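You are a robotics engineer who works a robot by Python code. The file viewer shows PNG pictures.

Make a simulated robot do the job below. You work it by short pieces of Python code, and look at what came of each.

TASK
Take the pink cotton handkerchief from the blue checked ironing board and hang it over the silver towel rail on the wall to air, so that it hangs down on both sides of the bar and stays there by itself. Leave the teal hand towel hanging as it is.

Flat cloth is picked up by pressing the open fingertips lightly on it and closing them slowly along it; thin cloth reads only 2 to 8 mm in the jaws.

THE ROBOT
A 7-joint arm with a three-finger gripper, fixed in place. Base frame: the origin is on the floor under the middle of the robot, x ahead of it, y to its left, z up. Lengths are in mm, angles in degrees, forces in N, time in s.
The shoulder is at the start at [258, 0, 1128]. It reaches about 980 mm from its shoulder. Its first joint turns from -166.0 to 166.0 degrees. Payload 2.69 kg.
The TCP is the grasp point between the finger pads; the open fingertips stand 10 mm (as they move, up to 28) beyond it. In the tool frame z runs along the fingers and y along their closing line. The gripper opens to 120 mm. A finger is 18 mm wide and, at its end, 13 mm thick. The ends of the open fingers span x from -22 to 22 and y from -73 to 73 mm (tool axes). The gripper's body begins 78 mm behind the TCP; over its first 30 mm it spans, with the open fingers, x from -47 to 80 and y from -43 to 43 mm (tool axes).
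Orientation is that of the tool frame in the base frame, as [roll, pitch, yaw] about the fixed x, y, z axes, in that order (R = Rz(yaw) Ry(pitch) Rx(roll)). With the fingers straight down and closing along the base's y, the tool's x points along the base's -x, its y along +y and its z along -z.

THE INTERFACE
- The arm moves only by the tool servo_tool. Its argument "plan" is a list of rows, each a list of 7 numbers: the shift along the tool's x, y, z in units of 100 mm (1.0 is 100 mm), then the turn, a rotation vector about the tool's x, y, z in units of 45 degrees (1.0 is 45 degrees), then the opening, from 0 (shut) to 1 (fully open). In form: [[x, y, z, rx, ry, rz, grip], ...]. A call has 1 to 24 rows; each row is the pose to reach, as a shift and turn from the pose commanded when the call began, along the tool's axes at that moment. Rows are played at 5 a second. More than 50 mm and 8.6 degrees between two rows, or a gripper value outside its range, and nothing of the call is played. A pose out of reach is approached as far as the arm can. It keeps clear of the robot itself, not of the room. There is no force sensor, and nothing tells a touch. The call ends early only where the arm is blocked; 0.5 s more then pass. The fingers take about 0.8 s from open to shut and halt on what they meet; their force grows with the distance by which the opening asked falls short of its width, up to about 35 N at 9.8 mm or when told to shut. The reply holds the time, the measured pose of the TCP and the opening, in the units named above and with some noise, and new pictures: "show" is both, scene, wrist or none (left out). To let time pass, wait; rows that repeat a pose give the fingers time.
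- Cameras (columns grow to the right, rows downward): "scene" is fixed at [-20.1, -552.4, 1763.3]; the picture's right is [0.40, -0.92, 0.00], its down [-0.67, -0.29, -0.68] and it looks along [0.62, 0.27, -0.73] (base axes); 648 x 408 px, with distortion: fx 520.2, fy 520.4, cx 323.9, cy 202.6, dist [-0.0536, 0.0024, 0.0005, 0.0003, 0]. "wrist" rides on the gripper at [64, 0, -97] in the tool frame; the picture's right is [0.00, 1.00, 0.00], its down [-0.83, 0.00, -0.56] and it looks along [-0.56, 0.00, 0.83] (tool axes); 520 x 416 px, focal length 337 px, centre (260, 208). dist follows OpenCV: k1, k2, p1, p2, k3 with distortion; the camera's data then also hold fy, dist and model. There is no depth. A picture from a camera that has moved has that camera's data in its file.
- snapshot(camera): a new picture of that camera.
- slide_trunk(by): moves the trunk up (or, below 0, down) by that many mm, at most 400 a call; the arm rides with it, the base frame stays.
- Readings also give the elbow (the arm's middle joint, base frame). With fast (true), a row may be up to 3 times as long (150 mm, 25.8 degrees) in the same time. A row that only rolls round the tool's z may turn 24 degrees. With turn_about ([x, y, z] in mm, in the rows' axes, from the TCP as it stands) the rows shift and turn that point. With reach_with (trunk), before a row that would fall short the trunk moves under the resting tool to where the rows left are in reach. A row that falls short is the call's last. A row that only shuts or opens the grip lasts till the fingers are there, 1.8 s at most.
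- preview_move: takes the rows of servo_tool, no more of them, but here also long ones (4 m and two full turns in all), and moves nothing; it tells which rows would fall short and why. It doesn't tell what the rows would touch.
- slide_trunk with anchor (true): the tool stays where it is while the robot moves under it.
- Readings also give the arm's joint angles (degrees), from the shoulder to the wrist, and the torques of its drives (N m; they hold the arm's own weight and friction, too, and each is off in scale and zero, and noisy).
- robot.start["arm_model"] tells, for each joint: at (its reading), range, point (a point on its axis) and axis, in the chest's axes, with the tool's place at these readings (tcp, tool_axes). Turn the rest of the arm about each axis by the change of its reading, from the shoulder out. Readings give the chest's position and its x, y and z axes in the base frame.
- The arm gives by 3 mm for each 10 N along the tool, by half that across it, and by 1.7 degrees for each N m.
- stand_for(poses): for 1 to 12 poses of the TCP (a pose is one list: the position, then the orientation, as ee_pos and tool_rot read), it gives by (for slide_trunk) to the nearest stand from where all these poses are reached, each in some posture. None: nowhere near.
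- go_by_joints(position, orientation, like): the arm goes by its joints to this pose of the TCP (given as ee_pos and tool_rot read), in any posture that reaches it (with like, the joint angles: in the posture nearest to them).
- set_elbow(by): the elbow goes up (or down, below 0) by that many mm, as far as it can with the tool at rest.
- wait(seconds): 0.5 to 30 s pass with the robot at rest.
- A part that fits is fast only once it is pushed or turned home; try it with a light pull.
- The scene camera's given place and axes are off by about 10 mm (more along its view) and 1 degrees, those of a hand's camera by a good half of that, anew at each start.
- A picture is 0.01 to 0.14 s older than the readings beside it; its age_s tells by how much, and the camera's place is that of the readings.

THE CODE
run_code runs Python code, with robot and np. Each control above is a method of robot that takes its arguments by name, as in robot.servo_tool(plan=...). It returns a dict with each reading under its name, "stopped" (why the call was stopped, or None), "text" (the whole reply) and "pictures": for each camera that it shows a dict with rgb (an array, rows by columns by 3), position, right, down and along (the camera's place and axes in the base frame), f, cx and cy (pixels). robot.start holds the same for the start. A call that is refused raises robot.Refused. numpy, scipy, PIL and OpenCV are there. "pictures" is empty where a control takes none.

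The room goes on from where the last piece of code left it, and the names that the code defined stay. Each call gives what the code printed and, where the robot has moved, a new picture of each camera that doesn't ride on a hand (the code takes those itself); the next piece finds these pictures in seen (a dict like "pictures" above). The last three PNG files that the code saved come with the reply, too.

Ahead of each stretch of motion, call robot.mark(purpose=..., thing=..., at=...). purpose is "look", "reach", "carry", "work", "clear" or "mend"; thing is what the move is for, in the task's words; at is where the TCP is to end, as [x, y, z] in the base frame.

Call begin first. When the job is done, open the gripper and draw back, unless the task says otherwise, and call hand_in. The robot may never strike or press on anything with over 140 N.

Request:
begin()

```text
The code runs in /workdir/runs/start0.
time: 0.0
ee_pos: [544.2, -190.4, 1295.2]
tool_rot: [-179.9, 0.0, -180.0]
opening: 120.0
joint angles: [26.7, -6.7, -6.3, 101.3, -0.7, 85.3, -32.9]
joint torques: [0.18, -8.0, 0.58, -8.98, 0.0, -0.01, 0.04]
elbow: [248.4, 2.3, 1522.5]
trunk travel left (down, up): [-425.0, 161.0]
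chest position: [259.4, -0.6, 1127.0]
chest axes: [[1.0, 0.0, -0.0006], [0.0, 1.0, 0.0], [0.0006, 0.0, 1.0]]
at 0 s; pictures: scene
```

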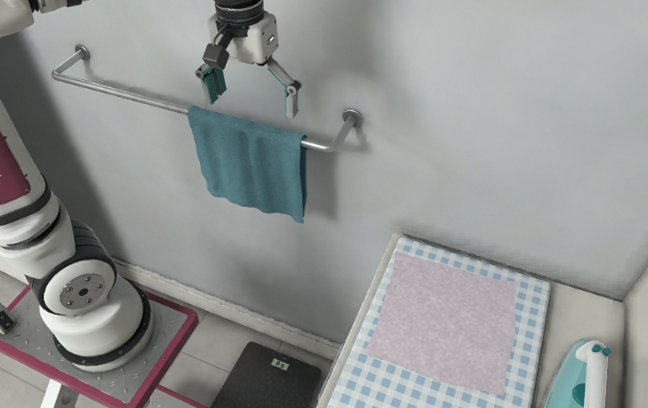

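```python
import numpy as np, cv2
from PIL import Image
s=robot.start
for k,v in s.items():
    if k!='pictures': print(k, v)
for k,v in s['pictures'].items():
    print(k,{a:b for a,b in v.items() if a!='rgb'})
r=robot.snapshot(camera='scene')
sc=r['pictures']['scene']
Image.fromarray(sc['rgb']).resize((1944,1224),Image.LANCZOS).save('scene.png')
r=robot.snapshot(camera='wrist')
w0=r['pictures']['wrist']
print({a:b for a,b in w0.items() if a!='rgb'})
Image.fromarray(w0['rgb']).resize((1040,832),Image.LANCZOS).save('wrist.png')
```

```text
stopped None
text time: 0.0
ee_pos: [544.2, -190.4, 1295.2]
tool_rot: [-179.9, 0.0, -180.0]
opening: 120.0
joint angles: [26.7, -6.7, -6.3, 101.3, -0.7, 85.3, -32.9]
joint torques: [0.18, -8.0, 0.58, -8.98, 0.0, -0.01, 0.04]
elbow: [248.4, 2.3, 1522.5]
trunk travel left (down, up): [-425.0, 161.0]
chest position: [259.4, -0.6, 1127.0]
chest axes: [[1.0, 0.0, -0.0006], [0.0, 1.0, 0.0], [0.0006, 0.0, 1.0]]
time 0.0
ee_pos [544.2, -190.4, 1295.2]
tool_rot [-179.9, 0.0, -180.0]
opening 120.0
joint angles [26.7, -6.7, -6.3, 101.3, -0.7, 85.3, -32.9]
joint torques [0.18, -8.0, 0.58, -8.98, 0.0, -0.01, 0.04]
elbow [248.4, 2.3, 1522.5]
trunk travel left (down, up) [-425.0, 161.0]
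chest position [259.4, -0.6, 1127.0]
chest axes [[1.0, 0.0, -0.0006], [0.0, 1.0, 0.0], [0.0006, 0.0, 1.0]]
arm_model {'at': [26.68, -6.67, -6.32, 101.29, -0.73, 85.34, -32.9], 'range': [[-164.0, 164.0], [-84.0, 118.0], [-147.0, 147.0], [2.0, 147.0], [-164.0, 164.0], [-115.0, 115.0], [-172.0, 172.0]], 'point': [[-0.6, 0.0, -156.4], [-0.7, 0.1, 1.4], [-13.0, 6.2, 118.3], [-9.6, -0.4, 395.4], [85.9, -62.7, 424.8], [283.9, -190.7, 405.7], [283.9, -190.7, 335.7]], 'axis': [[0.0006, 0.0, -1.0], [0.449, 0.8936, 0.0002], [-0.1044, 0.0522, 0.9932], [0.5439, 0.839, 0.0131], [0.837, -0.5413, -0.0807], [0.5431, 0.8397, 0.0003], [0.0007, 0.0, -1.0]], 'slides': [False, False, False, False, False, False, False], 'tcp': [284.0, -190.7, 170.3], 'tool_axes': [[-1.0, -0.0001, -0.0007], [-0.0001, 1.0, 0.0], [0.0007, 0.0, -1.0]]}
scene {'position': array([ -20.1, -552.4, 1763.3]), 'right': array([ 0.396 , -0.9182,  0.    ]), 'down': array([-0.6747, -0.291 , -0.6783]), 'along': array([ 0.6228,  0.2686, -0.7348]), 'f': 520.2, 'cx': 323.9, 'cy': 202.6, 'fy': 520.4, 'dist': array([-0.0536,  0.0024,  0.0005,  0.0003,  0.    ]), 'model': 'radial', 'age_s': 0.137}
wrist {'position': array([ 479.3, -189.6, 1392.3]), 'right': array([-5.3e-03,  1.0e+00,  1.0e-04]), 'down': array([0.8312, 0.0043, 0.5559]), 'along': array([ 0.5559,  0.0029, -0.8313]), 'f': 336.8, 'cx': 260.0, 'cy': 208.0, 'age_s': 0.133}
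{'position': array([ 479.3, -189.6, 1392.3]), 'right': array([-5.3e-03,  1.0e+00,  1.0e-04]), 'down': array([0.8312, 0.0043, 0.5559]), 'along': array([ 0.5559,  0.0029, -0.8313]), 'f': 336.8, 'cx': 260.0, 'cy': 208.0, 'age_s': 0.133}
at 0 s; pictures: scene.png, wrist.png
```

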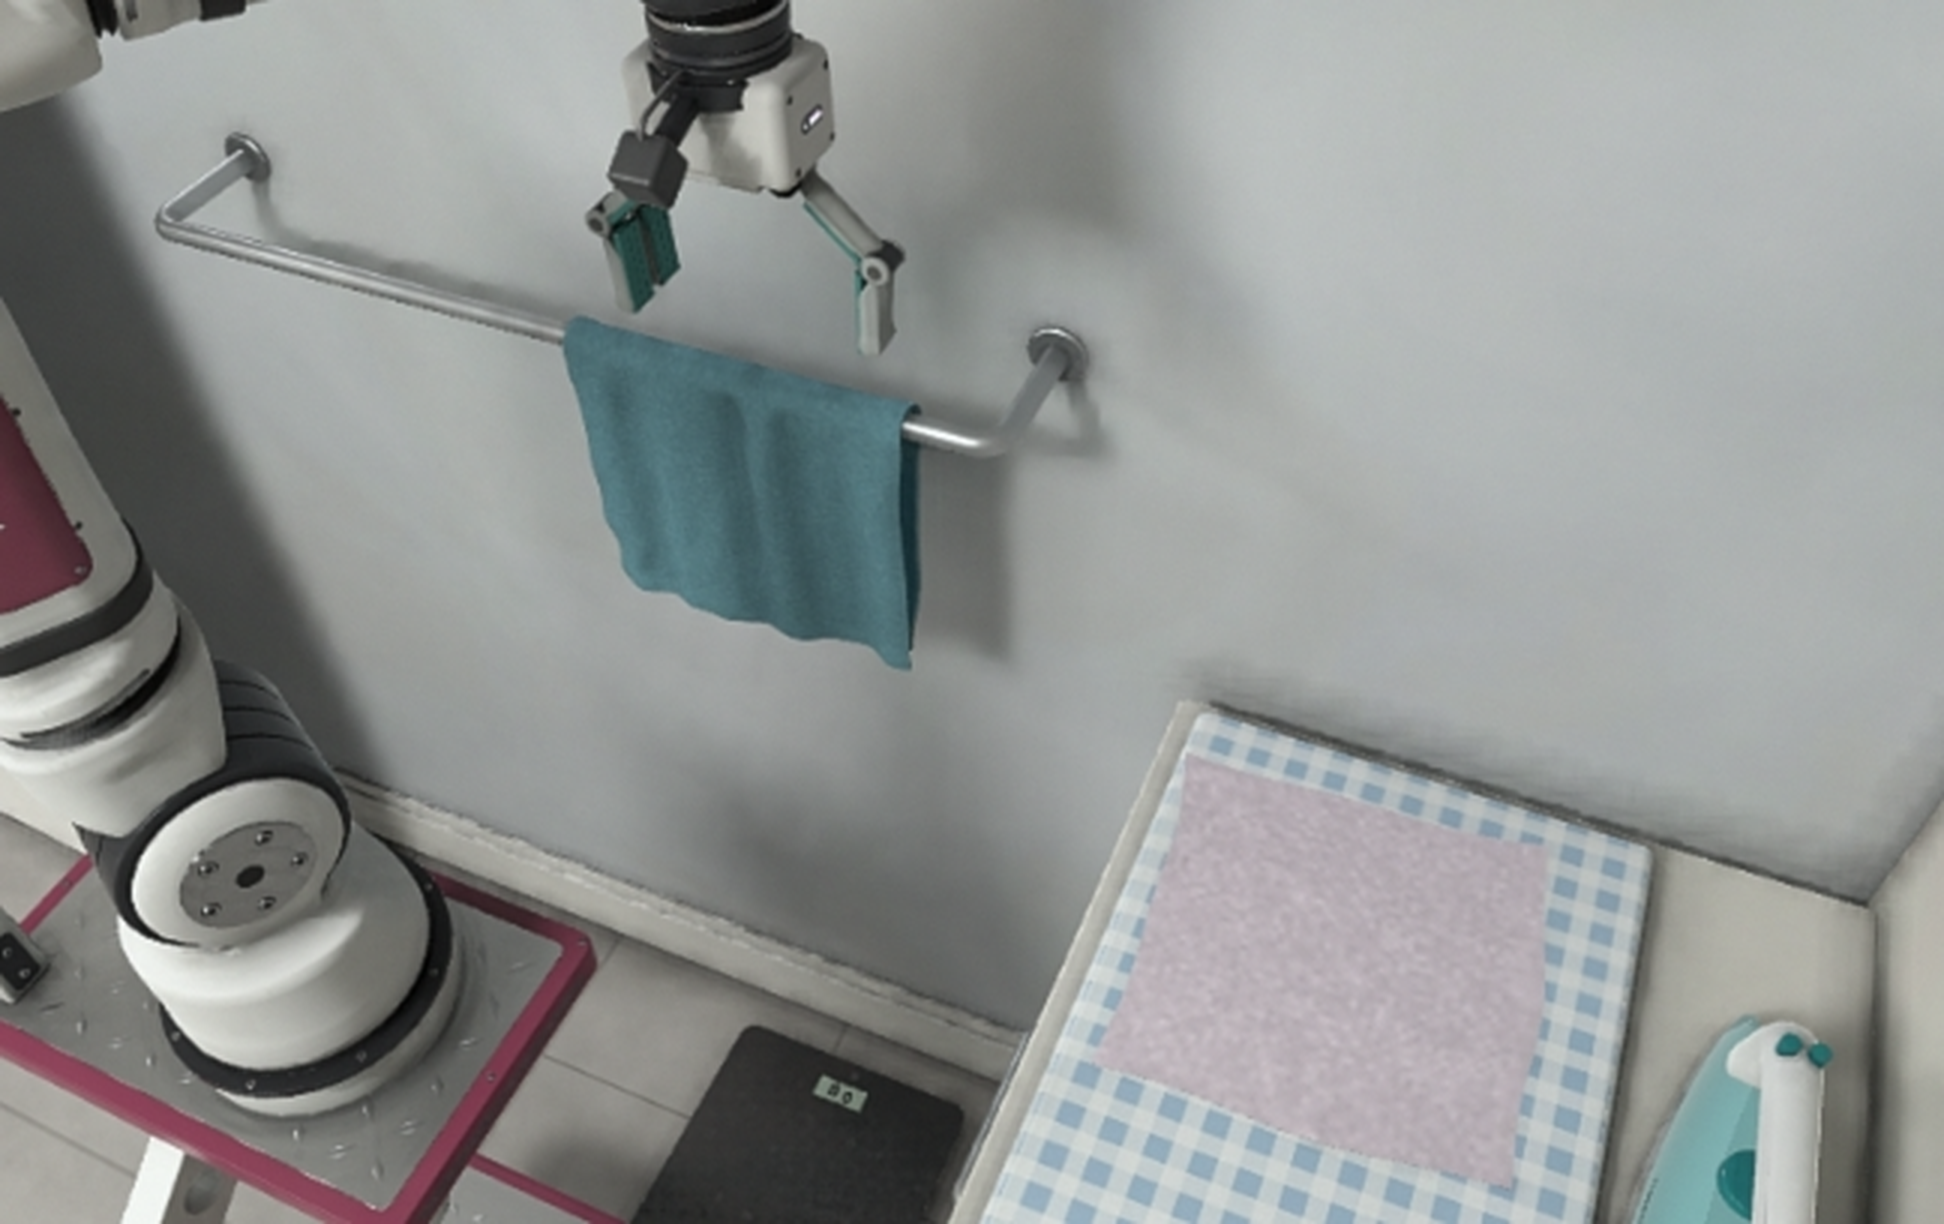

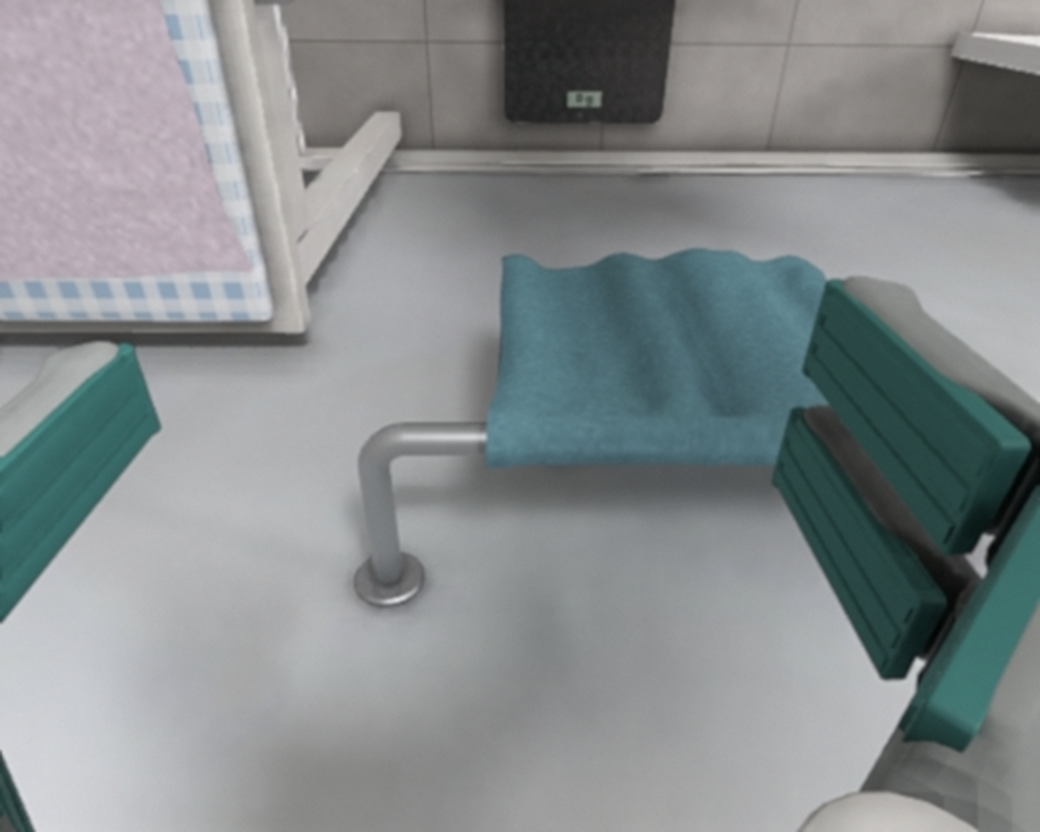

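```python
from scipy.spatial.transform import Rotation as Rot
def ray(c,u,v):
    if 'dist' in c:
        K=np.array([[c['f'],0,c['cx']],[0,c.get('fy',c['f']),c['cy']],[0,0,1]])
        p=cv2.undistortPoints(np.array([[[u,v]]],float),K,np.array(c['dist'],float))[0,0]
    else:
        p=[(u-c['cx'])/c['f'],(v-c['cy'])/c['f']]
    d=p[0]*np.array(c['right'])+p[1]*np.array(c['down'])+np.array(c['along'])
    return np.array(c['position'],float),d/np.linalg.norm(d)
def proj(c,P):
    P=np.array(P,float)-c['position']
    x=P@c['right']/(P@c['along']);y=P@c['down']/(P@c['along'])
    if 'dist' in c:
        k1,k2,p1,p2,k3=c['dist'];r2=x*x+y*y
        g=1+k1*r2+k2*r2*r2
        x,y=x*g+2*p1*x*y+p2*(r2+2*x*x),y*g+p1*(r2+2*y*y)+2*p2*x*y
    return np.array([c['cx']+c['f']*x,c['cy']+c.get('fy',c['f'])*y])
def tri(*rs):
    A=np.zeros((3,3));b=np.zeros(3)
    for o,d in rs:
        M=np.eye(3)-np.outer(d,d);A+=M;b+=M@o
    P=np.linalg.solve(A,b)
    return P,[round(float(np.linalg.norm(np.cross(P-o,d))),1) for o,d in rs]
def onp(r,ax,val):
    o,d=r;return o+d*(val-o[ax])/d[ax]
def S3(u,v): return ray(sc,(u+.5)/3-.5,(v+.5)/3-.5)
def W2(u,v,c=None): return ray(c or w0,(u+.5)/2-.5,(v+.5)/2-.5)
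np.set_printoptions(precision=1,suppress=True)
for n,a,b in [('flange',(1057,352),(390,579)),('hk',(1186,755),(254,270)),('board',(1203,712),(272,320)),('table',(1180,702),(305,333)),('towel/bar',(905,427),(487,438)),('bend',(995,441),(381,445)),('towel low',(908,668),(503,257)),('scale disp',(840,1093),(584,99))]:
    print(n,*tri(S3(*a),W2(*b)))
def crop(c,x0,y0,x1,y1,k,name):
    Image.fromarray(c['rgb'][y0:y1,x0:x1]).resize(((x1-x0)*k,(y1-y0)*k),Image.BICUBIC).save(name)
crop(sc,320,220,648,408,5,'a.png')
crop(sc,30,20,390,240,5,'b.png')
```

```text
flange [ 790.  -267.7 1100.6] [4.2, 4.2]
hk [ 698.2 -418.8  833. ] [2.9, 2.9]
board [ 750.3 -416.5  823.9] [2.9, 2.9]
table [ 771.8 -394.3  803.5] [4.9, 4.9]
towel/bar [ 685.7 -204.  1094.5] [6.1, 6.1]
bend [ 693.2 -262.9 1094.6] [3.7, 3.7]
towel low [ 677.4 -200.8  854. ] [3.4, 3.4]
scale disp [691.4 -68.4 -17.7] [1.8, 1.8]
at 0 s; pictures: a.png, b.png
```

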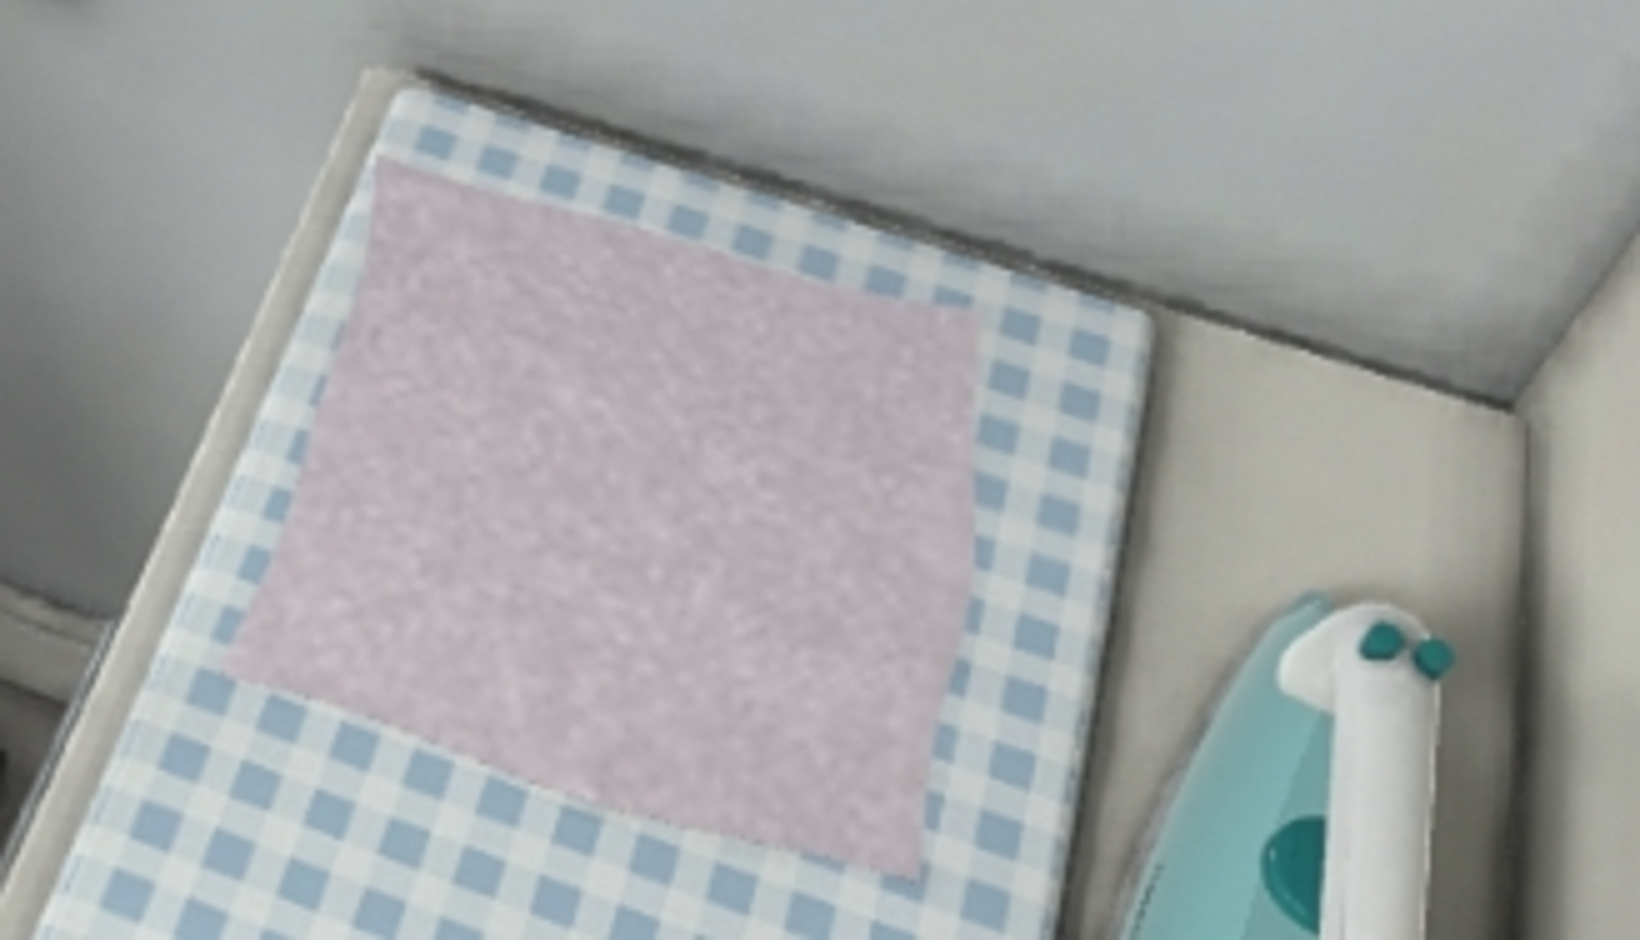

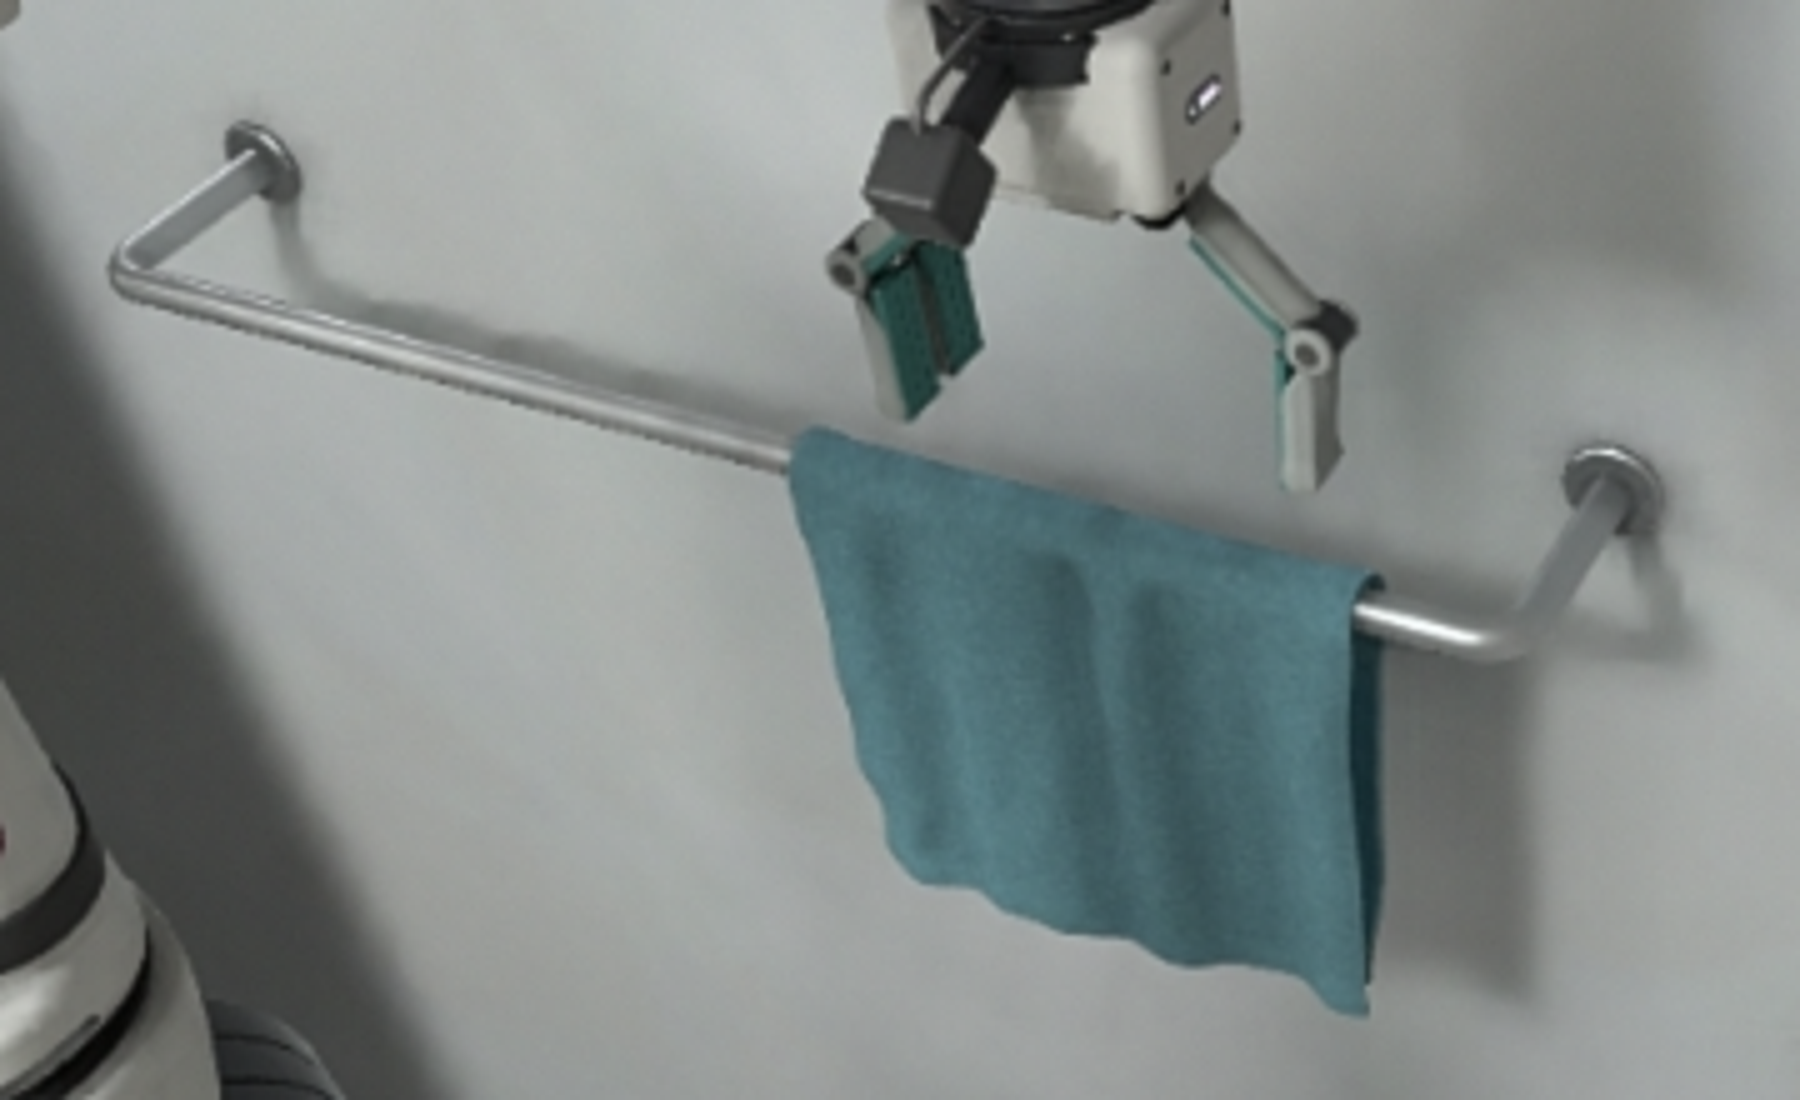

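```python
def A5(u,v): return ray(sc,320+(u+.5)/5-.5,220+(v+.5)/5-.5)
def B5(u,v): return ray(sc,30+(u+.5)/5-.5,20+(v+.5)/5-.5)
C=[onp(A5(*p),2,833) for p in [(378,155),(982,310),(920,880),(226,668)]]
for i in range(4): print(C[i],np.linalg.norm(C[i]-C[(i+1)%4]))
for n,p in [('Lbend',(120,272)),('Lfl',(260,160)),('towL',(790,460)),('towR',(1355,610)),('Rbend',(1505,640)),('Rfl',(1612,490)),('mid',(450,365))]:
    print(n,onp(B5(*p),2,1097))
for p in [(1515,405),(1150,315),(400,90),(1310,600),(1075,900)]: print(onp(A5(*p),2,805))
for P in [(535,-250.4,1285),(553,-250.4,1285),(535,-263,1285),(522,-130,1285),(566,-130,1285)]:
    print(P,(proj(sc,P)+.5-[30,20])*5-.5)
```

```text
[ 697.2 -417.4  833. ] 266.6198901998821
[ 719.9 -683.   833. ] 263.45978736577297
[ 457.3 -704.8  833. ] 264.53870042898006
[ 437.  -441.1  833. ] 261.2099636278649
Lbend [ 668.9  426.3 1097. ]
Lfl [ 770.8  432.2 1097. ]
towL [ 669.6   55.8 1097. ]
towR [ 675.7 -202.7 1097. ]
Rbend [ 682.6 -263.4 1097. ]
Rfl [ 785.9 -267.7 1097. ]
mid [ 668.9  233.5 1097. ]
[ 783.4 -912.3  805. ]
[ 768.9 -757.   805. ]
[ 759.7 -410.9  805. ]
[ 651.1 -836.6  805. ]
[ 486.4 -765.3  805. ]
(535, -250.4, 1285) [1279.9  454.8]
(553, -250.4, 1285) [1306.1  421.5]
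(535, -263, 1285) [1317.7  465. ]
(522, -130, 1285) [913.1 385.3]
(566, -130, 1285) [986.  310.2]
at 0 s; pictures: none, as the robot has not moved
```

```python
from scipy.spatial.transform import Slerp
def Rm(rpy): return Rot.from_euler('xyz',rpy,degrees=True)
cmd={'p':np.array(s['ee_pos'],float),'R':Rm([180,0,180]),'g':120.}
log=[]
def rows_for(poses):
    out=[]
    for p,R,g in poses:
        d=cmd['R'].inv().apply(np.array(p)-cmd['p'])/100
        rv=(cmd['R'].inv()*R).as_rotvec(degrees=True)/45
        out.append([*map(float,d),*map(float,rv),float(np.clip(g/120,0,1))])
    return out
def play(poses,show='wrist',**k):
    r=robot.servo_tool(plan=rows_for(poses),show=show,**k)
    p,R,g=poses[-1]
    cmd.update(p=np.array(p,float),R=R,g=g)
    log.append(r)
    print('t',r['time'],'pos',r['ee_pos'],'cmd',cmd['p'],'rot',r['tool_rot'],'open',r['opening'],'stop',r['stopped'])
    print('  q',r['joint angles'],'tau',r['joint torques'],'elbow',r['elbow'])
    if r['stopped'] or 'short' in r['text']: print(r['text'])
    return r
def ease(n):
    t=np.arange(1,n+1)/n
    return 0.5*(t*t*(3-2*t))+0.5*t
def line(p,R,g,n,e=True):
    sl=Slerp([0,1],Rot.concatenate([cmd['R'],R]))
    ts=ease(n) if e else np.arange(1,n+1)/n
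    return [(cmd['p']+(np.array(p)-cmd['p'])*t,sl(min(t,1)),cmd['g']+(g-cmd['g'])*t) for t in ts]
def save(c,name,k=2):
    h,w=c['rgb'].shape[:2]
    Image.fromarray(c['rgb']).resize((w*k,h*k),Image.LANCZOS).save(name)
Rg=Rm([180,0,94])
print(Rg.as_matrix())
print(robot.stand_for(poses=[[490,-573,855,180,0,94],[735,240,1390,150,0,90],[735,240,1390,-150,0,90],[560,240,1080,-135,0,90]]))
P1=line([508,-425,1080],Rg,80,14)
print(robot.preview_move(plan=rows_for(P1+[([490,-573,855],Rg,60)]))['text'])
robot.mark(purpose='reach',thing='pink cotton handkerchief',at=[490,-573,858])
r=play(P1)
w1=r['pictures']['wrist'];r1=r
save(w1,'w1.png')
```

```text
[[-0.1  1.   0. ]
 [ 1.   0.1  0. ]
 [ 0.   0.  -1. ]]
{'stopped': None, 'text': 'by: None', 'by': None, 'pictures': {}}
every row is in reach
t 3.4 pos [507.8, -425.0, 1079.1] cmd [ 508. -425. 1080.] rot [-179.9, -0.1, 94.2] open 79.6 stop None
  q [41.7, 23.3, -23.0, 101.8, 10.6, 57.2, 16.9] tau [-0.16, -17.93, -1.65, -7.75, -0.06, -0.06, 0.04] elbow [386.4, -135.0, 1473.6]
at 3 s; pictures: scene, w1.png
```

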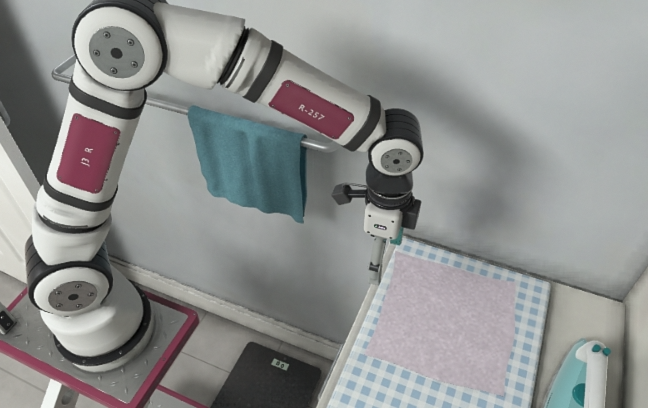

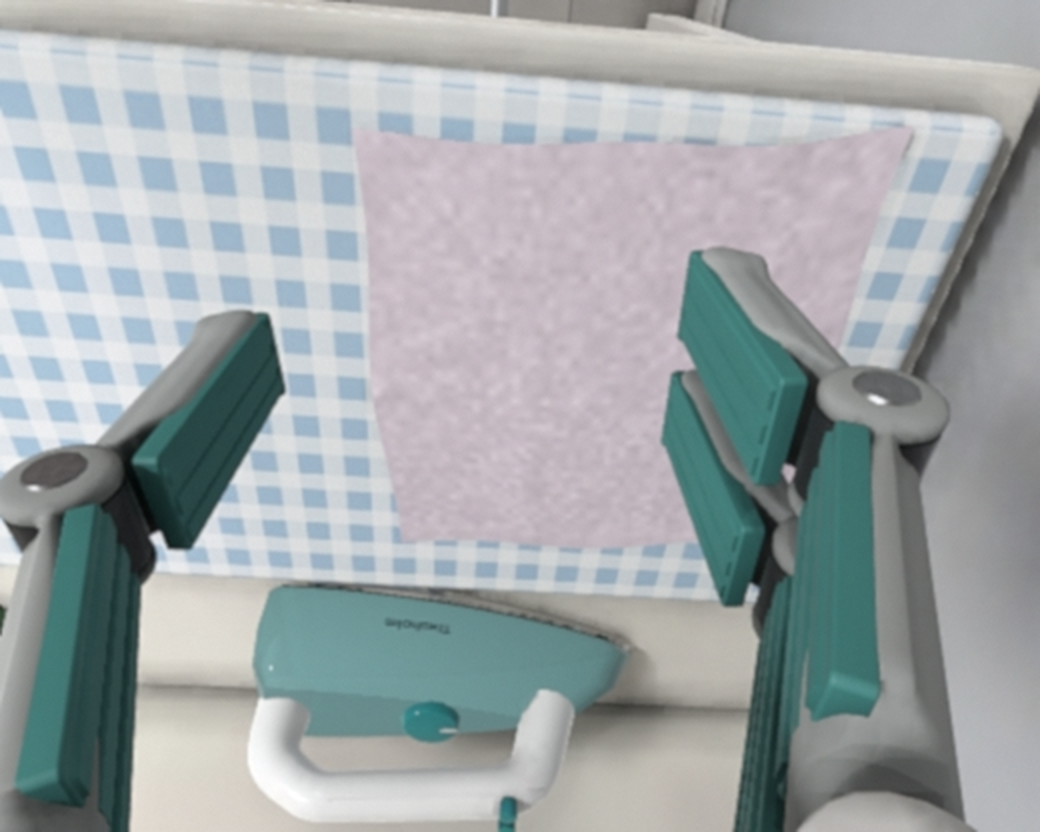

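```python
print({a:b for a,b in w1.items() if a!='rgb'})
print('far-left w0,w1',tri(W2(254,270),W2(913,127,w1)))
print('far-left sc,w1',tri(A5(378,155),W2(913,127,w1)))
print('near-left sc,w1',tri(A5(226,668),W2(355,128,w1)))
print('near-right sc,w1',tri(A5(920,880),W2(404,541,w1)))
print('board corner',tri(W2(272,320),W2(1000,122,w1)))
print('table corner',tri(W2(305,333),W2(1040,68,w1)))
def tool_ray(c,r,u,v):
    o,d=W2(u,v,c);R=Rm(r['tool_rot'])
    return R.inv().apply(o-np.array(r['ee_pos'])),R.inv().apply(d)
print('cam in tool',tool_ray(w1,r1,520,416))
for c,rr,pts in [(w0,s,[((130,346),-60),((160,428),-60),((829,282),60),((804,370),60),((794,410),60),((773,482),60)]),(w1,r1,[((268,314),-40),((285,390),-40),((692,253),40),((679,336),40),((672,374),40),((662,441),40)])]:
    for p,y in pts: print(p,onp(tool_ray(c,rr,*p),1,y))
crop(w0,0,0,170,180,6,'a.png')
crop(w1,340,30,520,210,6,'b.png')
```

```text
{'position': array([ 502.5, -361.8, 1175.7]), 'right': array([ 1. ,  0.1, -0. ]), 'down': array([ 0.1, -0.8,  0.6]), 'along': array([ 0. , -0.5, -0.8]), 'f': 336.8, 'cx': 260.0, 'cy': 208.0, 'age_s': 0.123}
far-left w0,w1 (array([ 687.3, -408.8,  853. ]), [5.9, 5.9])
far-left sc,w1 (array([ 705. , -413.2,  817.3]), [4.0, 4.0])
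near-left sc,w1 (array([ 431.9, -435.3,  837. ]), [7.0, 7.0])
near-right sc,w1 (array([ 450.8, -700.7,  835.2]), [5.9, 5.9])
board corner (array([ 738.7, -407.3,  837. ]), [8.4, 8.4])
table corner (array([ 758.3, -385. ,  821.3]), [9.4, 9.4])
cam in tool (array([ 63.6,  -0.8, -96.5]), array([-0.6,  0. ,  0.8]))
(130, 346) [ 15.2 -60.   -3.3]
(160, 428) [ -0.5 -60.   -3.1]
(829, 282) [15.1 60.  24. ]
(804, 370) [-4.4 60.  24.3]
(794, 410) [-14.1  60.   23.8]
(773, 482) [-34.4  60.   24.4]
(268, 314) [ 18.8 -40.   -0.1]
(285, 390) [  4.9 -40.    0. ]
(692, 253) [ 8.  40.  57.7]
(679, 336) [-14.1  40.   58.3]
(672, 374) [-26.   40.   59.6]
(662, 441) [-48.1  40.   59.7]
at 3 s; pictures: a.png, b.png
```

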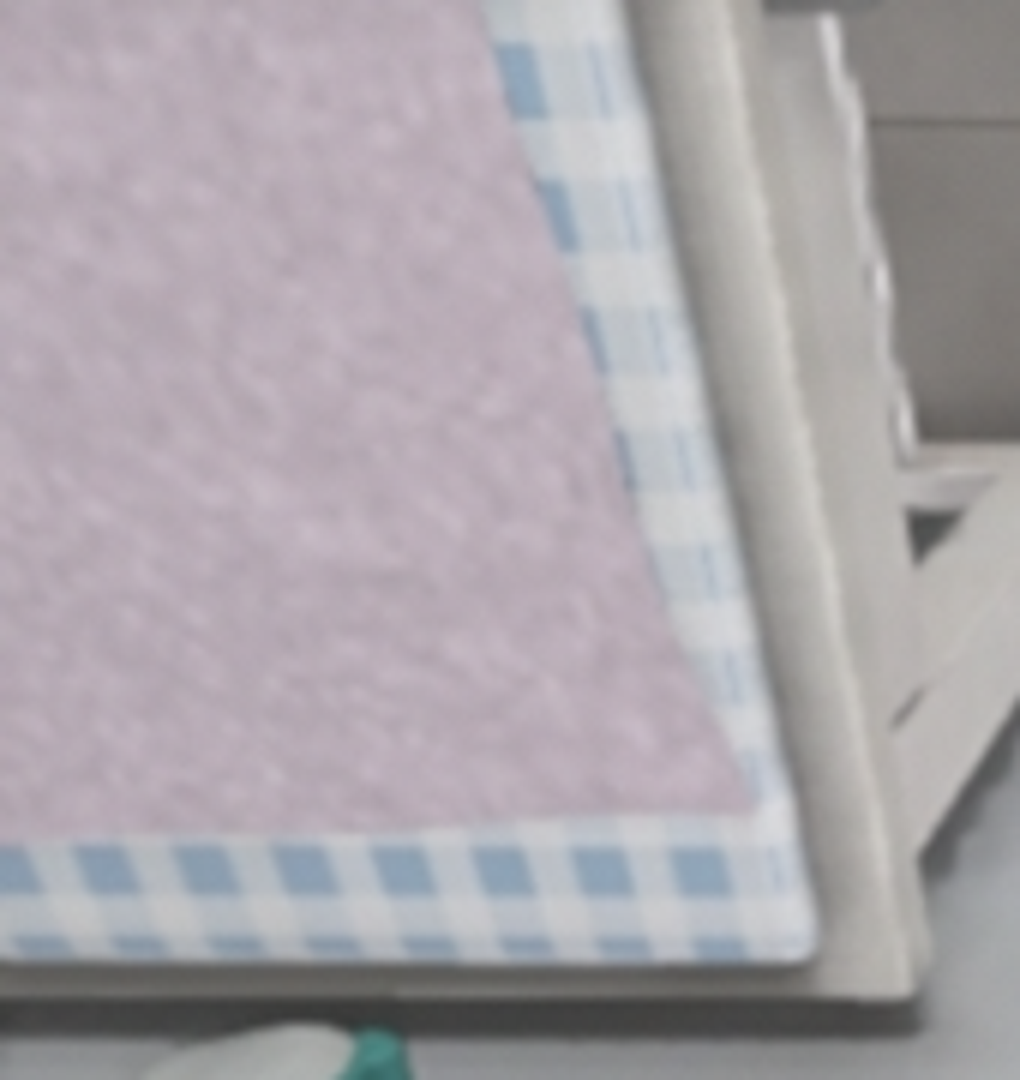

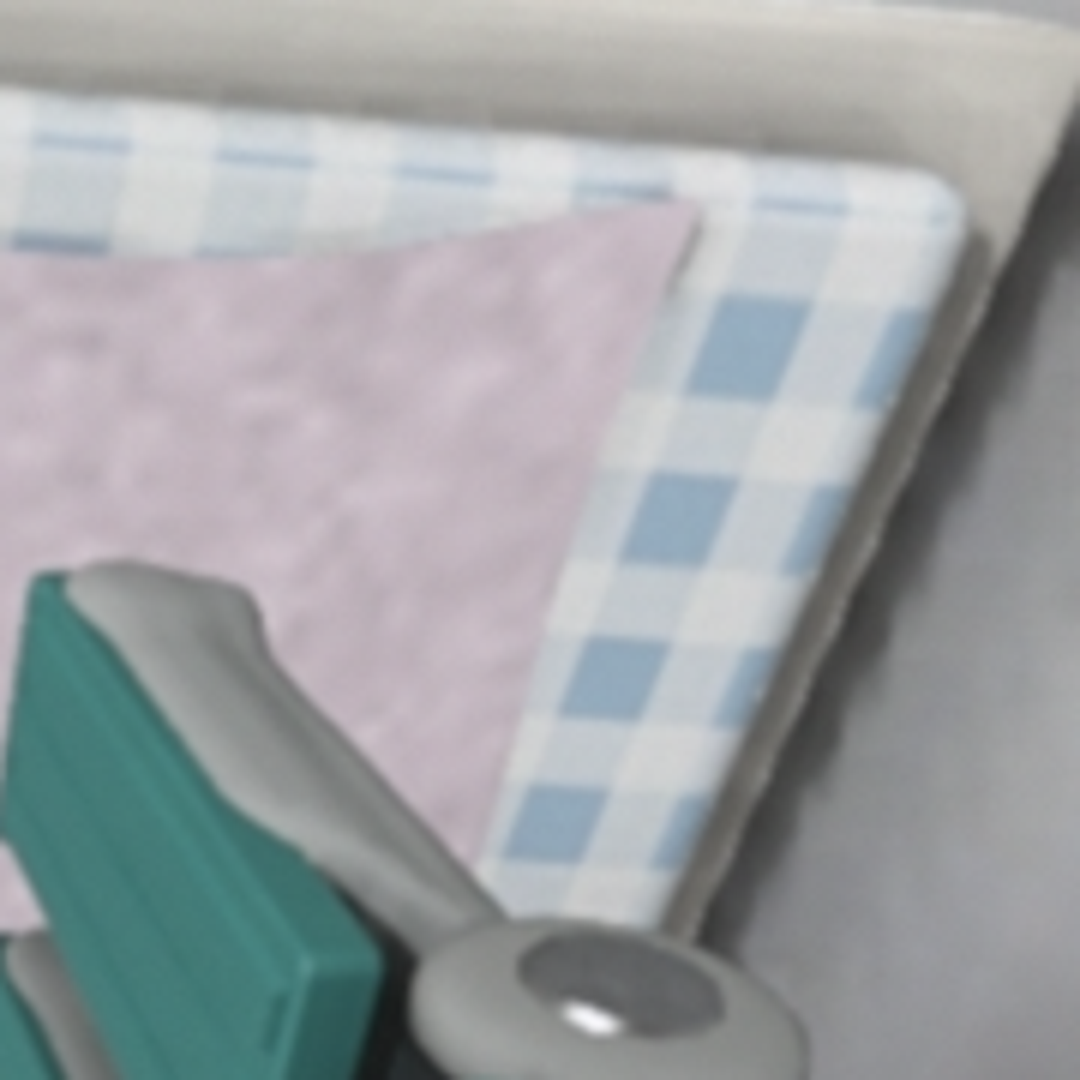

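```python
from scipy import ndimage as ndi
from scipy.optimize import least_squares
def blobs(c,k=4):
    im=cv2.resize(c['rgb'].astype(np.float32),None,fx=k,fy=k,interpolation=cv2.INTER_CUBIC)
    im=cv2.GaussianBlur(im,(0,0),k*0.6)
    b=(im[...,2]-im[...,0])/(im.sum(2)/3+1)
    m=(b>0.17)&(im[...,2]>im[...,1]+6)&(im[...,0]>100)
    lab,n=ndi.label(m)
    out=[]
    for i,sl in enumerate(ndi.find_objects(lab)):
        mm=lab[sl]==i+1
        if mm.sum()<8*k*k: continue
        if sl[0].start==0 or sl[1].start==0 or sl[0].stop==m.shape[0] or sl[1].stop==m.shape[1]: continue
        yy,xx=np.nonzero(mm)
        out.append(((xx.mean()+sl[1].start+.5)/k-.5,(yy.mean()+sl[0].start+.5)/k-.5,mm.sum()/k/k))
    return np.array(out)
def index(c,seed,z=835,per=30.):
    B=blobs(c)
    P=np.array([onp(ray(c,u,v),2,z)[:2] for u,v,a in B])
    A=[]
    for (u,v,a),p in zip(B,P):
        du=onp(ray(c,u+1,v),2,z)[:2]-p;dv=onp(ray(c,u,v+1),2,z)[:2]-p
        A.append(a*abs(du[0]*dv[1]-du[1]*dv[0]))
    return B,P,np.array(A)
for c in (sc,w0,w1):
    B,P,A=index(c,None)
    print(len(B),np.median(A))
    o=np.lexsort((-P[:,1],-np.round(P[:,0]/15)))
    for i in o[:45]: print('  ',B[i],P[i],round(A[i]))
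```

```text
48 164.3833124734931
   [406.7 248.   24.1] [ 712.8 -439.2] 154
   [419.  252.   24.1] [ 713.  -467.8] 151
   [431.5 255.9  25.1] [ 713.3 -496.6] 155
   [444.3 259.9  24.6] [ 713.9 -525.7] 149
   [457.1 263.9  23.6] [ 714.4 -554.4] 141
   [470.  267.9  22.9] [ 715.  -583.1] 135
   [483.3 272.   24.8] [ 715.5 -612.4] 143
   [496.6 275.8  21.5] [ 716.9 -641.2] 122
   [523.6 284.7  27.1] [ 716.7 -699.3] 149
   [537.4 289.   29.5] [ 717.2 -728.4] 160
   [521.4 295.5  30.2] [ 687.4 -699.1] 158
   [535.4 299.9  30.8] [ 687.9 -728.3] 159
   [519.2 306.3  33.4] [ 658.8 -699.3] 167
   [533.3 310.9  31.9] [ 659.1 -728.2] 157
   [517.8 317.9  21.9] [ 630.2 -701.2] 104
   [531.2 322.5  34.1] [ 630.1 -728.2] 159
   [516.5 330.2  11.3] [ 600.9 -703.5] 51
   [529.2 334.4  36.9] [ 601.1 -728.5] 164
   [526.7 346.8  44.6] [ 571.8 -728.2] 188
   [511.6 355.2  10.7] [ 542.5 -703.9] 43
   [524.5 359.5  46.3] [ 543.3 -728.5] 185
   [375.  320.5  13.9] [ 510.9 -435.4] 64
   [508.6 367.9  14.3] [ 514.1 -703.2] 55
   [522.  372.7  47.2] [ 514.3 -728.5] 179
   [370.3 332.4  18.2] [ 482.2 -435.8] 79
   [506.3 381.6   8.2] [ 485.1 -704.2] 30
   [519.2 386.5  51.6] [ 484.9 -728.2] 186
   [364.9 344.5  13.1] [ 453.3 -435.1] 54
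   [500.5 397.2  16.7] [ 451.2 -699.9] 57
   [516.7 400.5  55.3] [ 456.3 -728.4] 189
   [361.7 357.8  42.8] [ 424.8 -439.3] 168
   [375.9 363.2  44.3] [ 425.  -467.9] 170
   [390.5 368.8  45.9] [ 425.2 -496.9] 173
   [405.1 374.3  47.3] [ 425.5 -525.7] 175
   [419.9 380.   49.4] [ 425.7 -554.4] 179
   [435.  385.7  50.9] [ 426.  -583.2] 180
   [450.4 391.4  51.2] [ 426.4 -612.2] 178
   [465.9 397.3  54.1] [ 426.5 -641.2] 185
   [356.3 371.1  46.4] [ 395.7 -439.3] 173
   [370.6 376.6  45.2] [ 396.  -467.8] 165
   [385.4 382.3  47.9] [ 396.2 -496.7] 171
   [400.3 388.1  49.1] [ 396.5 -525.5] 172
   [415.4 393.9  49.9] [ 396.8 -554.4] 171
   [430.7 399.9  52.3] [ 396.9 -583.2] 176
   [350.6 384.6  50.2] [ 366.8 -439.2] 178
12 161.7432359987428
   [243.8 217.1  12.8] [ 874.4 -220.3] 65
   [119.5 157.7  12.9] [ 743.9 -442.5] 46
   [116.3 144.9  50.8] [ 719.  -442.4] 170
   [100.  144.9  50.9] [ 719.2 -471.3] 171
   [ 83.5 144.9  49.3] [ 719.3 -500.6] 165
   [ 66.9 144.8  50.9] [ 719.3 -529.8] 170
   [ 50.5 144.7  49.4] [ 719.3 -558.7] 165
   [ 34.1 144.6  47.3] [ 719.3 -587.7] 158
   [ 17.4 144.6  46.7] [ 719.4 -617.3] 156
   [386.7 130.   70.4] [689.2  29.8] 218
   [92.9 35.1 24.1] [ 545.1 -436.9] 48
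   [86.5 13.  51.7] [ 516.7 -438.3] 92
84 183.4114956097036
   [487.9  89.4  65.4] [ 731.8 -429.3] 61
   [475.4 117.7  51.9] [ 731.7 -457.7] 56
   [463.6 144.1  44.6] [ 731.5 -486.7] 55
   [453.  168.2  38.1] [ 731.3 -515.6] 53
   [464.2  87.5 218.7] [ 707.8 -429.3] 204
   [452.5 116.1 185.4] [ 707.6 -457.9] 198
   [441.9 142.6 155.4] [ 707.5 -486.8] 190
   [432.  166.9 137.1] [ 707.3 -515.8] 191
   [346.7 275.4  58.6] [ 648.7 -688.8] 158
   [342.4 289.6  52.6] [ 648.7 -717.1] 156
   [326.7 275.2  36.3] [ 620.9 -690.7] 98
   [322.8 288.5  51.6] [ 620.1 -717.2] 152
   [306.6 275.5   8. ] [ 593.  -693.4] 22
   [302.8 287.5  55.3] [ 591.2 -717.5] 162
   [318.1  68.2  21.6] [ 562.1 -422.8] 18
   [282.7 286.5  58.1] [ 562.2 -717.7] 169
   [289.   67.3  74.4] [ 534.5 -424.1] 63
   [262.9 285.5  59.8] [ 533.8 -717.9] 173
   [258.8  66.4 123.5] [ 505.8 -425.5] 104
   [242.9 272.   10.1] [ 503.9 -693.8] 27
   [242.7 284.4  58.8] [ 504.8 -717.9] 169
   [228.   64.2 140.7] [ 476.6 -425.8] 118
   [222.1 283.5  59.4] [ 475.6 -718.4] 170
   [197.3  60.9 116.5] [ 447.7 -425.1] 96
   [201.8 282.3  60.7] [ 446.8 -718.2] 172
   [197.7 267.4  17.5] [ 441.7 -689.9] 45
   [166.6  62.5 250.2] [ 418.8 -428.9] 208
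   [168.7  93.7 210.6] [ 418.7 -457.7] 203
   [170.6 122.3 176.2] [ 418.6 -486.9] 195
   [172.4 148.3 155.2] [ 418.6 -516. ] 197
   [174.  172.  138.3] [ 418.5 -544.8] 199
   [175.5 193.8 119.9] [ 418.4 -573.7] 195
   [176.8 214.1 102.9] [ 418.2 -602.8] 188
   [178.1 232.9  90.1] [ 418.2 -631.9] 185
   [179.3 250.   80.4] [ 418.2 -660.6] 184
   [180.2 266.2  71.9] [ 417.9 -689.5] 182
   [181.3 281.4  60.2] [ 417.9 -718.7] 169
   [135.1  60.  250.9] [ 389.4 -428.9] 206
   [138.7  91.2 209.6] [ 389.4 -457.6] 199
   [142.  120.1 176.2] [ 389.3 -486.9] 193
   [145.  146.4 153.1] [ 389.2 -516. ] 192
   [147.8 170.2 132.1] [ 389.2 -544.9] 188
   [150.4 192.2 113.9] [ 389.2 -573.7] 183
   [152.7 212.7 101. ] [ 389. -603.] 183
   [154.8 231.4  92.6] [ 388.8 -631.9] 188
at 3 s; pictures: none, as the robot has not moved
```

```python
def grid_obs(c,org,per=28.9,z=835,amin=140):
    B,P,A=index(c,None,z)
    out=[]
    for b,p,a in zip(B,P,A):
        ij=(np.array(org)-p)/per; k=np.round(ij)
        if a<amin or np.abs(ij-k).max()>0.25 or k[0]<0 or k[1]<0 or k[1]>10: continue
        if k[0]<=9 and k[1]<=9 and not (k[0]==0 and (k[1]<=6 or k[1]==9)) : continue
        out.append((k[0],k[1],b[0],b[1]))
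    return np.array(out)
views={'sc':dict(c=sc,kind='s',g=grid_obs(sc,(714,-439))),
       'w0':dict(c=w0,kind='w',r=s,g=grid_obs(w0,(719,-442.5))),
       'w1':dict(c=w1,kind='w',r=r1,g=grid_obs(w1,(707.6,-429)))}
for k,v in views.items(): print(k,len(v['g']))
def h2(u,v): return ((u+.5)/2-.5,(v+.5)/2-.5)
def h3(u,v): return ((u+.5)/3-.5,(v+.5)/3-.5)
def hb(u,v): return (30+(u+.5)/5-.5,20+(v+.5)/5-.5)
feats={'flange':{'sc':h3(1057,352),'w0':h2(390,579)},
 'scale':{'sc':h3(840,1093),'w0':h2(584,99)},
 'towlow':{'sc':h3(908,668),'w0':h2(503,257)},
 'table':{'sc':h3(1180,702),'w0':h2(305,333)}}
# finger pad tip corners: (view, pixel, side, xindex)
fing=[('w0',h2(130,346),-1,'t+'),('w0',h2(160,428),-1,'t-'),('w0',h2(829,282),1,'o+'),('w0',h2(804,370),1,'i+'),('w0',h2(794,410),1,'i-'),('w0',h2(773,482),1,'o-'),
('w1',h2(268,314),-1,'t+'),('w1',h2(285,390),-1,'t-'),('w1',h2(692,253),1,'o+'),('w1',h2(679,336),1,'i+'),('w1',h2(672,374),1,'i-'),('w1',h2(662,441),1,'o-')]
def adj(c,d,extra=None):
    M=np.array([c['right'],c['down'],c['along']],float).T
    U,_,Vt=np.linalg.svd(M);M=U@Vt
    p=np.array(c['position'])+M@d[:3]
    M=M@Rot.from_rotvec(d[3:6],degrees=True).as_matrix()
    if extra is not None:
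        p=p+extra[:3];M=Rot.from_rotvec(extra[3:],degrees=True).as_matrix()@M
    o=dict(c);o.update(position=p,right=M[:,0],down=M[:,1],along=M[:,2]);return o
def projN(c,P): return np.array([proj(c,p) for p in P])
def fit(usefing=True):
    wn=[k for k in views if views[k]['kind']=='w'];fn=list(feats)
    f0=[tri(*[ray(views[k]['c'],*p) for k,p in feats[f].items()])[0] for f in fn]
    x0=np.r_[np.zeros(12),712,-435,835,0,28.9,28.9,np.zeros(6*len(wn)),np.ravel(f0),8.5,21.5,4,0,[20]*len(wn)]
    def unpack(x):
        cams={'sc':adj(sc,x[6:12])}
        for i,k in enumerate(wn): cams[k]=adj(views[k]['c'],x[:6],x[18+6*i:24+6*i])
        n=18+6*len(wn)
        F=dict(zip(fn,x[n:n+3*len(fn)].reshape(-1,3)));n+=3*len(fn)
        return cams,F,x[n:n+4],dict(zip(wn,x[n+4:]))
    def res(x):
        cams,F,fx,zt=unpack(x)
        R=[x[:3]/5,x[3:6]/.5,x[6:9]/10,x[9:12]/1]
        for i in range(len(wn)): R+=[x[18+6*i:21+6*i]/.4,x[21+6*i:24+6*i]/.1]
        x0_,y0_,h,th,px,py=x[12:18];cs,sn=np.cos(np.radians(th)),np.sin(np.radians(th))
        for k,v in views.items():
            g=v['g']
            if len(g)==0: continue
            a=-g[:,0]*px;b=-g[:,1]*py
            P=np.c_[x0_+cs*a-sn*b,y0_+sn*a+cs*b,np.full(len(g),h)]
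            R.append(((projN(cams[k],P)-g[:,2:])/.4).ravel())
        for f in fn:
            for k,p in feats[f].items(): R.append((proj(cams[k],F[f])-p)/1.)
        R.append([(fx[0]-8.5)/1,(fx[1]-21.5)/1,(fx[2]-4)/1,fx[3]/.7,(zt['w0']-10)/1]+[(zt[k]-20)/50 for k in wn])
        if usefing:
          for k,p,sd,xi in fing:
            rr=views[k]['r'];c=adj(views[k]['c'],x[:6])
            xx={'t':fx[0],'o':fx[1],'i':fx[2]}[xi[0]]*(1 if xi[1]=='+' else -1)
            P=np.array(rr['ee_pos'])+Rm(rr['tool_rot']).apply([xx,sd*(rr['opening']/2+fx[3]),zt[k]])
            R.append((proj(c,P)-p)/1.5)
        return np.concatenate(R)
    o=least_squares(res,x0,loss='soft_l1')
    sd=np.sqrt(np.diag(np.linalg.inv(o.jac.T@o.jac)))
    x=o.x
    with np.printoptions(precision=2):
        print('wrist',x[:6],sd[:6]);print('scene',x[6:12],sd[6:12]);print('grid',x[12:18],sd[12:18]);print('rms',np.sqrt(np.mean(o.fun**2)))
        cams,F,fx,zt=unpack(x);print(F,fx,zt)
    return x,cams,F
X,cams,F=fit(False)
X,cams,F=fit(True)
```

```text
sc 35
w0 7
w1 64
wrist [ 7.34 -0.5  -0.86 -0.17  0.31  0.38] [1.74 2.91 4.08 0.13 0.31 0.46]
scene [ 3.96 -0.03  2.36  0.53 -0.47  0.9 ] [5.22 4.56 7.24 0.17 0.38 0.42]
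grid [ 717.51 -429.23  838.     -0.35   28.8    28.77] [3.22 3.39 6.21 0.55 0.27 0.27]
rms 0.3321916343076192
{'flange': array([ 798.38, -260.7 , 1098.94]), 'scale': array([687.69, -52.9 ,  25.87]), 'towlow': array([ 676.09, -191.61,  867.16]), 'table': array([ 772.64, -383.19,  808.69])} [ 8.5 21.5  4.   0. ] {'w0': np.float64(10.003920874068053), 'w1': np.float64(20.0)}
wrist [ 7.33 -1.    1.2  -0.12  0.39  0.19] [0.54 0.66 1.67 0.12 0.16 0.17]
scene [ 6.17  1.94  1.49  0.54 -0.6   0.73] [3.47 3.57 6.07 0.17 0.21 0.19]
grid [ 718.43 -429.25  834.93   -0.13   28.89   28.85] [1.83 1.48 3.53 0.23 0.23 0.23]
rms 0.46818804382461565
{'flange': array([ 798.74, -259.89, 1096.58]), 'scale': array([685.52, -53.49,  24.93]), 'towlow': array([ 676.06, -191.33,  864.28]), 'table': array([ 773.34, -382.93,  805.75])} [ 8.63 21.28  4.28 -0.09] {'w0': np.float64(9.910531816430336), 'w1': np.float64(23.27714757152393)}
at 3 s; pictures: none, as the robot has not moved
```

```python
h=X[14]
c1=cams['w1'];cs_=cams['sc']
NL=onp(ray(c1,*h2(355,128)),2,h+1);NR=onp(ray(c1,*h2(404,541)),2,h+1);FL=onp(ray(c1,*h2(913,127)),2,h+1)
FR=onp(ray(cs_,320+982.5/5-.5,220+310.5/5-.5),2,h+1)
print(NL,NR,FL,FR)
for p in [(362,200),(367,280),(371,360),(378,420),(390,480)]: print(onp(ray(c1,*h2(*p)),2,h+1))
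for n,p in [('Lbend',(120,272)),('Lfl',(260,160)),('towL',(790,460)),('towR',(1355,610)),('Rbend',(1505,640)),('Rfl',(1612,490)),('mid',(450,365))]:
    print(n,onp(ray(cs_,*hb(*p)),2,1096))
for p in [(410,438),(480,438)]: print(onp(ray(cams['w0'],*h2(*p)),2,1096))
def Rt(tilt,yaw=90): return Rot.from_euler('y',-tilt,degrees=True)*Rm([180,0,yaw])
print(Rt(30).as_matrix(),Rt(30).as_euler('xyz',degrees=True))
for p,t in [([735,240,1390],0),([735,240,1390],20),([735,240,1390],30),([735,240,1250],30),([580,240,1080],45),([580,240,1080],10)]:
    print(p,t,robot.stand_for(poses=[[*p,*Rt(t).as_euler('xyz',degrees=True)]])['text'])
```

```text
[ 439.8 -428.7  835.9] [ 458.2 -692.8  835.9] [ 701.3 -408.1  835.9] [ 719.  -672.5  835.9]
[ 441.3 -462.   835.9]
[ 441.8 -504.1  835.9]
[ 441.8 -552.5  835.9]
[ 444.2 -593.6  835.9]
[ 450.1 -639.7  835.9]
Lbend [ 694.6  459.6 1096. ]
Lfl [ 799.8  465.9 1096. ]
towL [ 686.9   71.7 1096. ]
towR [ 687.3 -194.  1096. ]
Rbend [ 692.9 -255.9 1096. ]
Rfl [ 797.3 -260.4 1096. ]
mid [ 690.2  256.8 1096. ]
[ 690.6 -238.2 1096. ]
[ 690.6 -200.6 1096. ]
[[ 0.   0.9  0.5]
 [ 1.  -0.   0. ]
 [ 0.   0.5 -0.9]] [150.  -0.  90.]
[735, 240, 1390] 0 by: None
[735, 240, 1390] 20 by: 100.0
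[735, 240, 1390] 30 by: 100.0
[735, 240, 1250] 30 by: 0.0
[580, 240, 1080] 45 by: 0.0
[580, 240, 1080] 10 by: 0.0
at 3 s; pictures: scene
```

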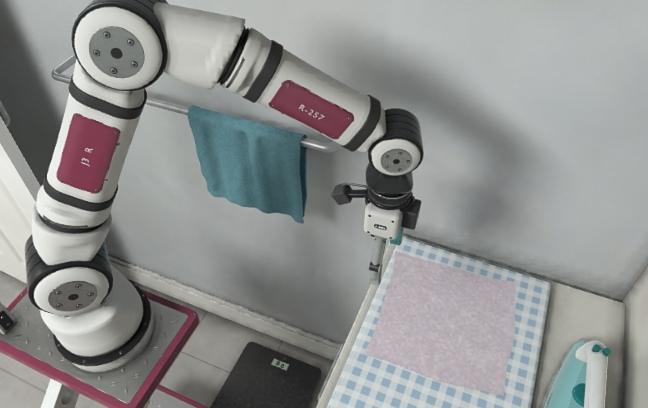

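```python
for tilt in (0,20,35,50):
    poses=[([540,-400,1300],Rt(tilt/3),0),([600,-100,1390],Rt(tilt*.7),0),([680,260,1390],Rt(tilt),0),([740,260,1390],Rt(tilt),0),([740,260,1230],Rt(tilt),0),([650,260,1200],Rt(tilt),0),([570,260,1100],Rt(tilt),0)]
    print(tilt,robot.preview_move(plan=rows_for(poses))['text'])
```

```text
0 would fall short: row 4 (row 4: joint 6 at its end (1 is at the shoulder); short by 11.0 mm and 1.0 degrees; another posture of the arm reaches the last pose; with reach_with the robot looks for a place from which the rows are in reach)
20 every row is in reach
35 every row is in reach
50 would fall short: row 6, 7 (row 6: the arm would meet the robot's body; short by 12.0 mm and 0.0 degrees; another posture of the arm reaches the last pose; with reach_with the robot looks for a place from which the rows are in reach)
at 3 s; pictures: scene
```

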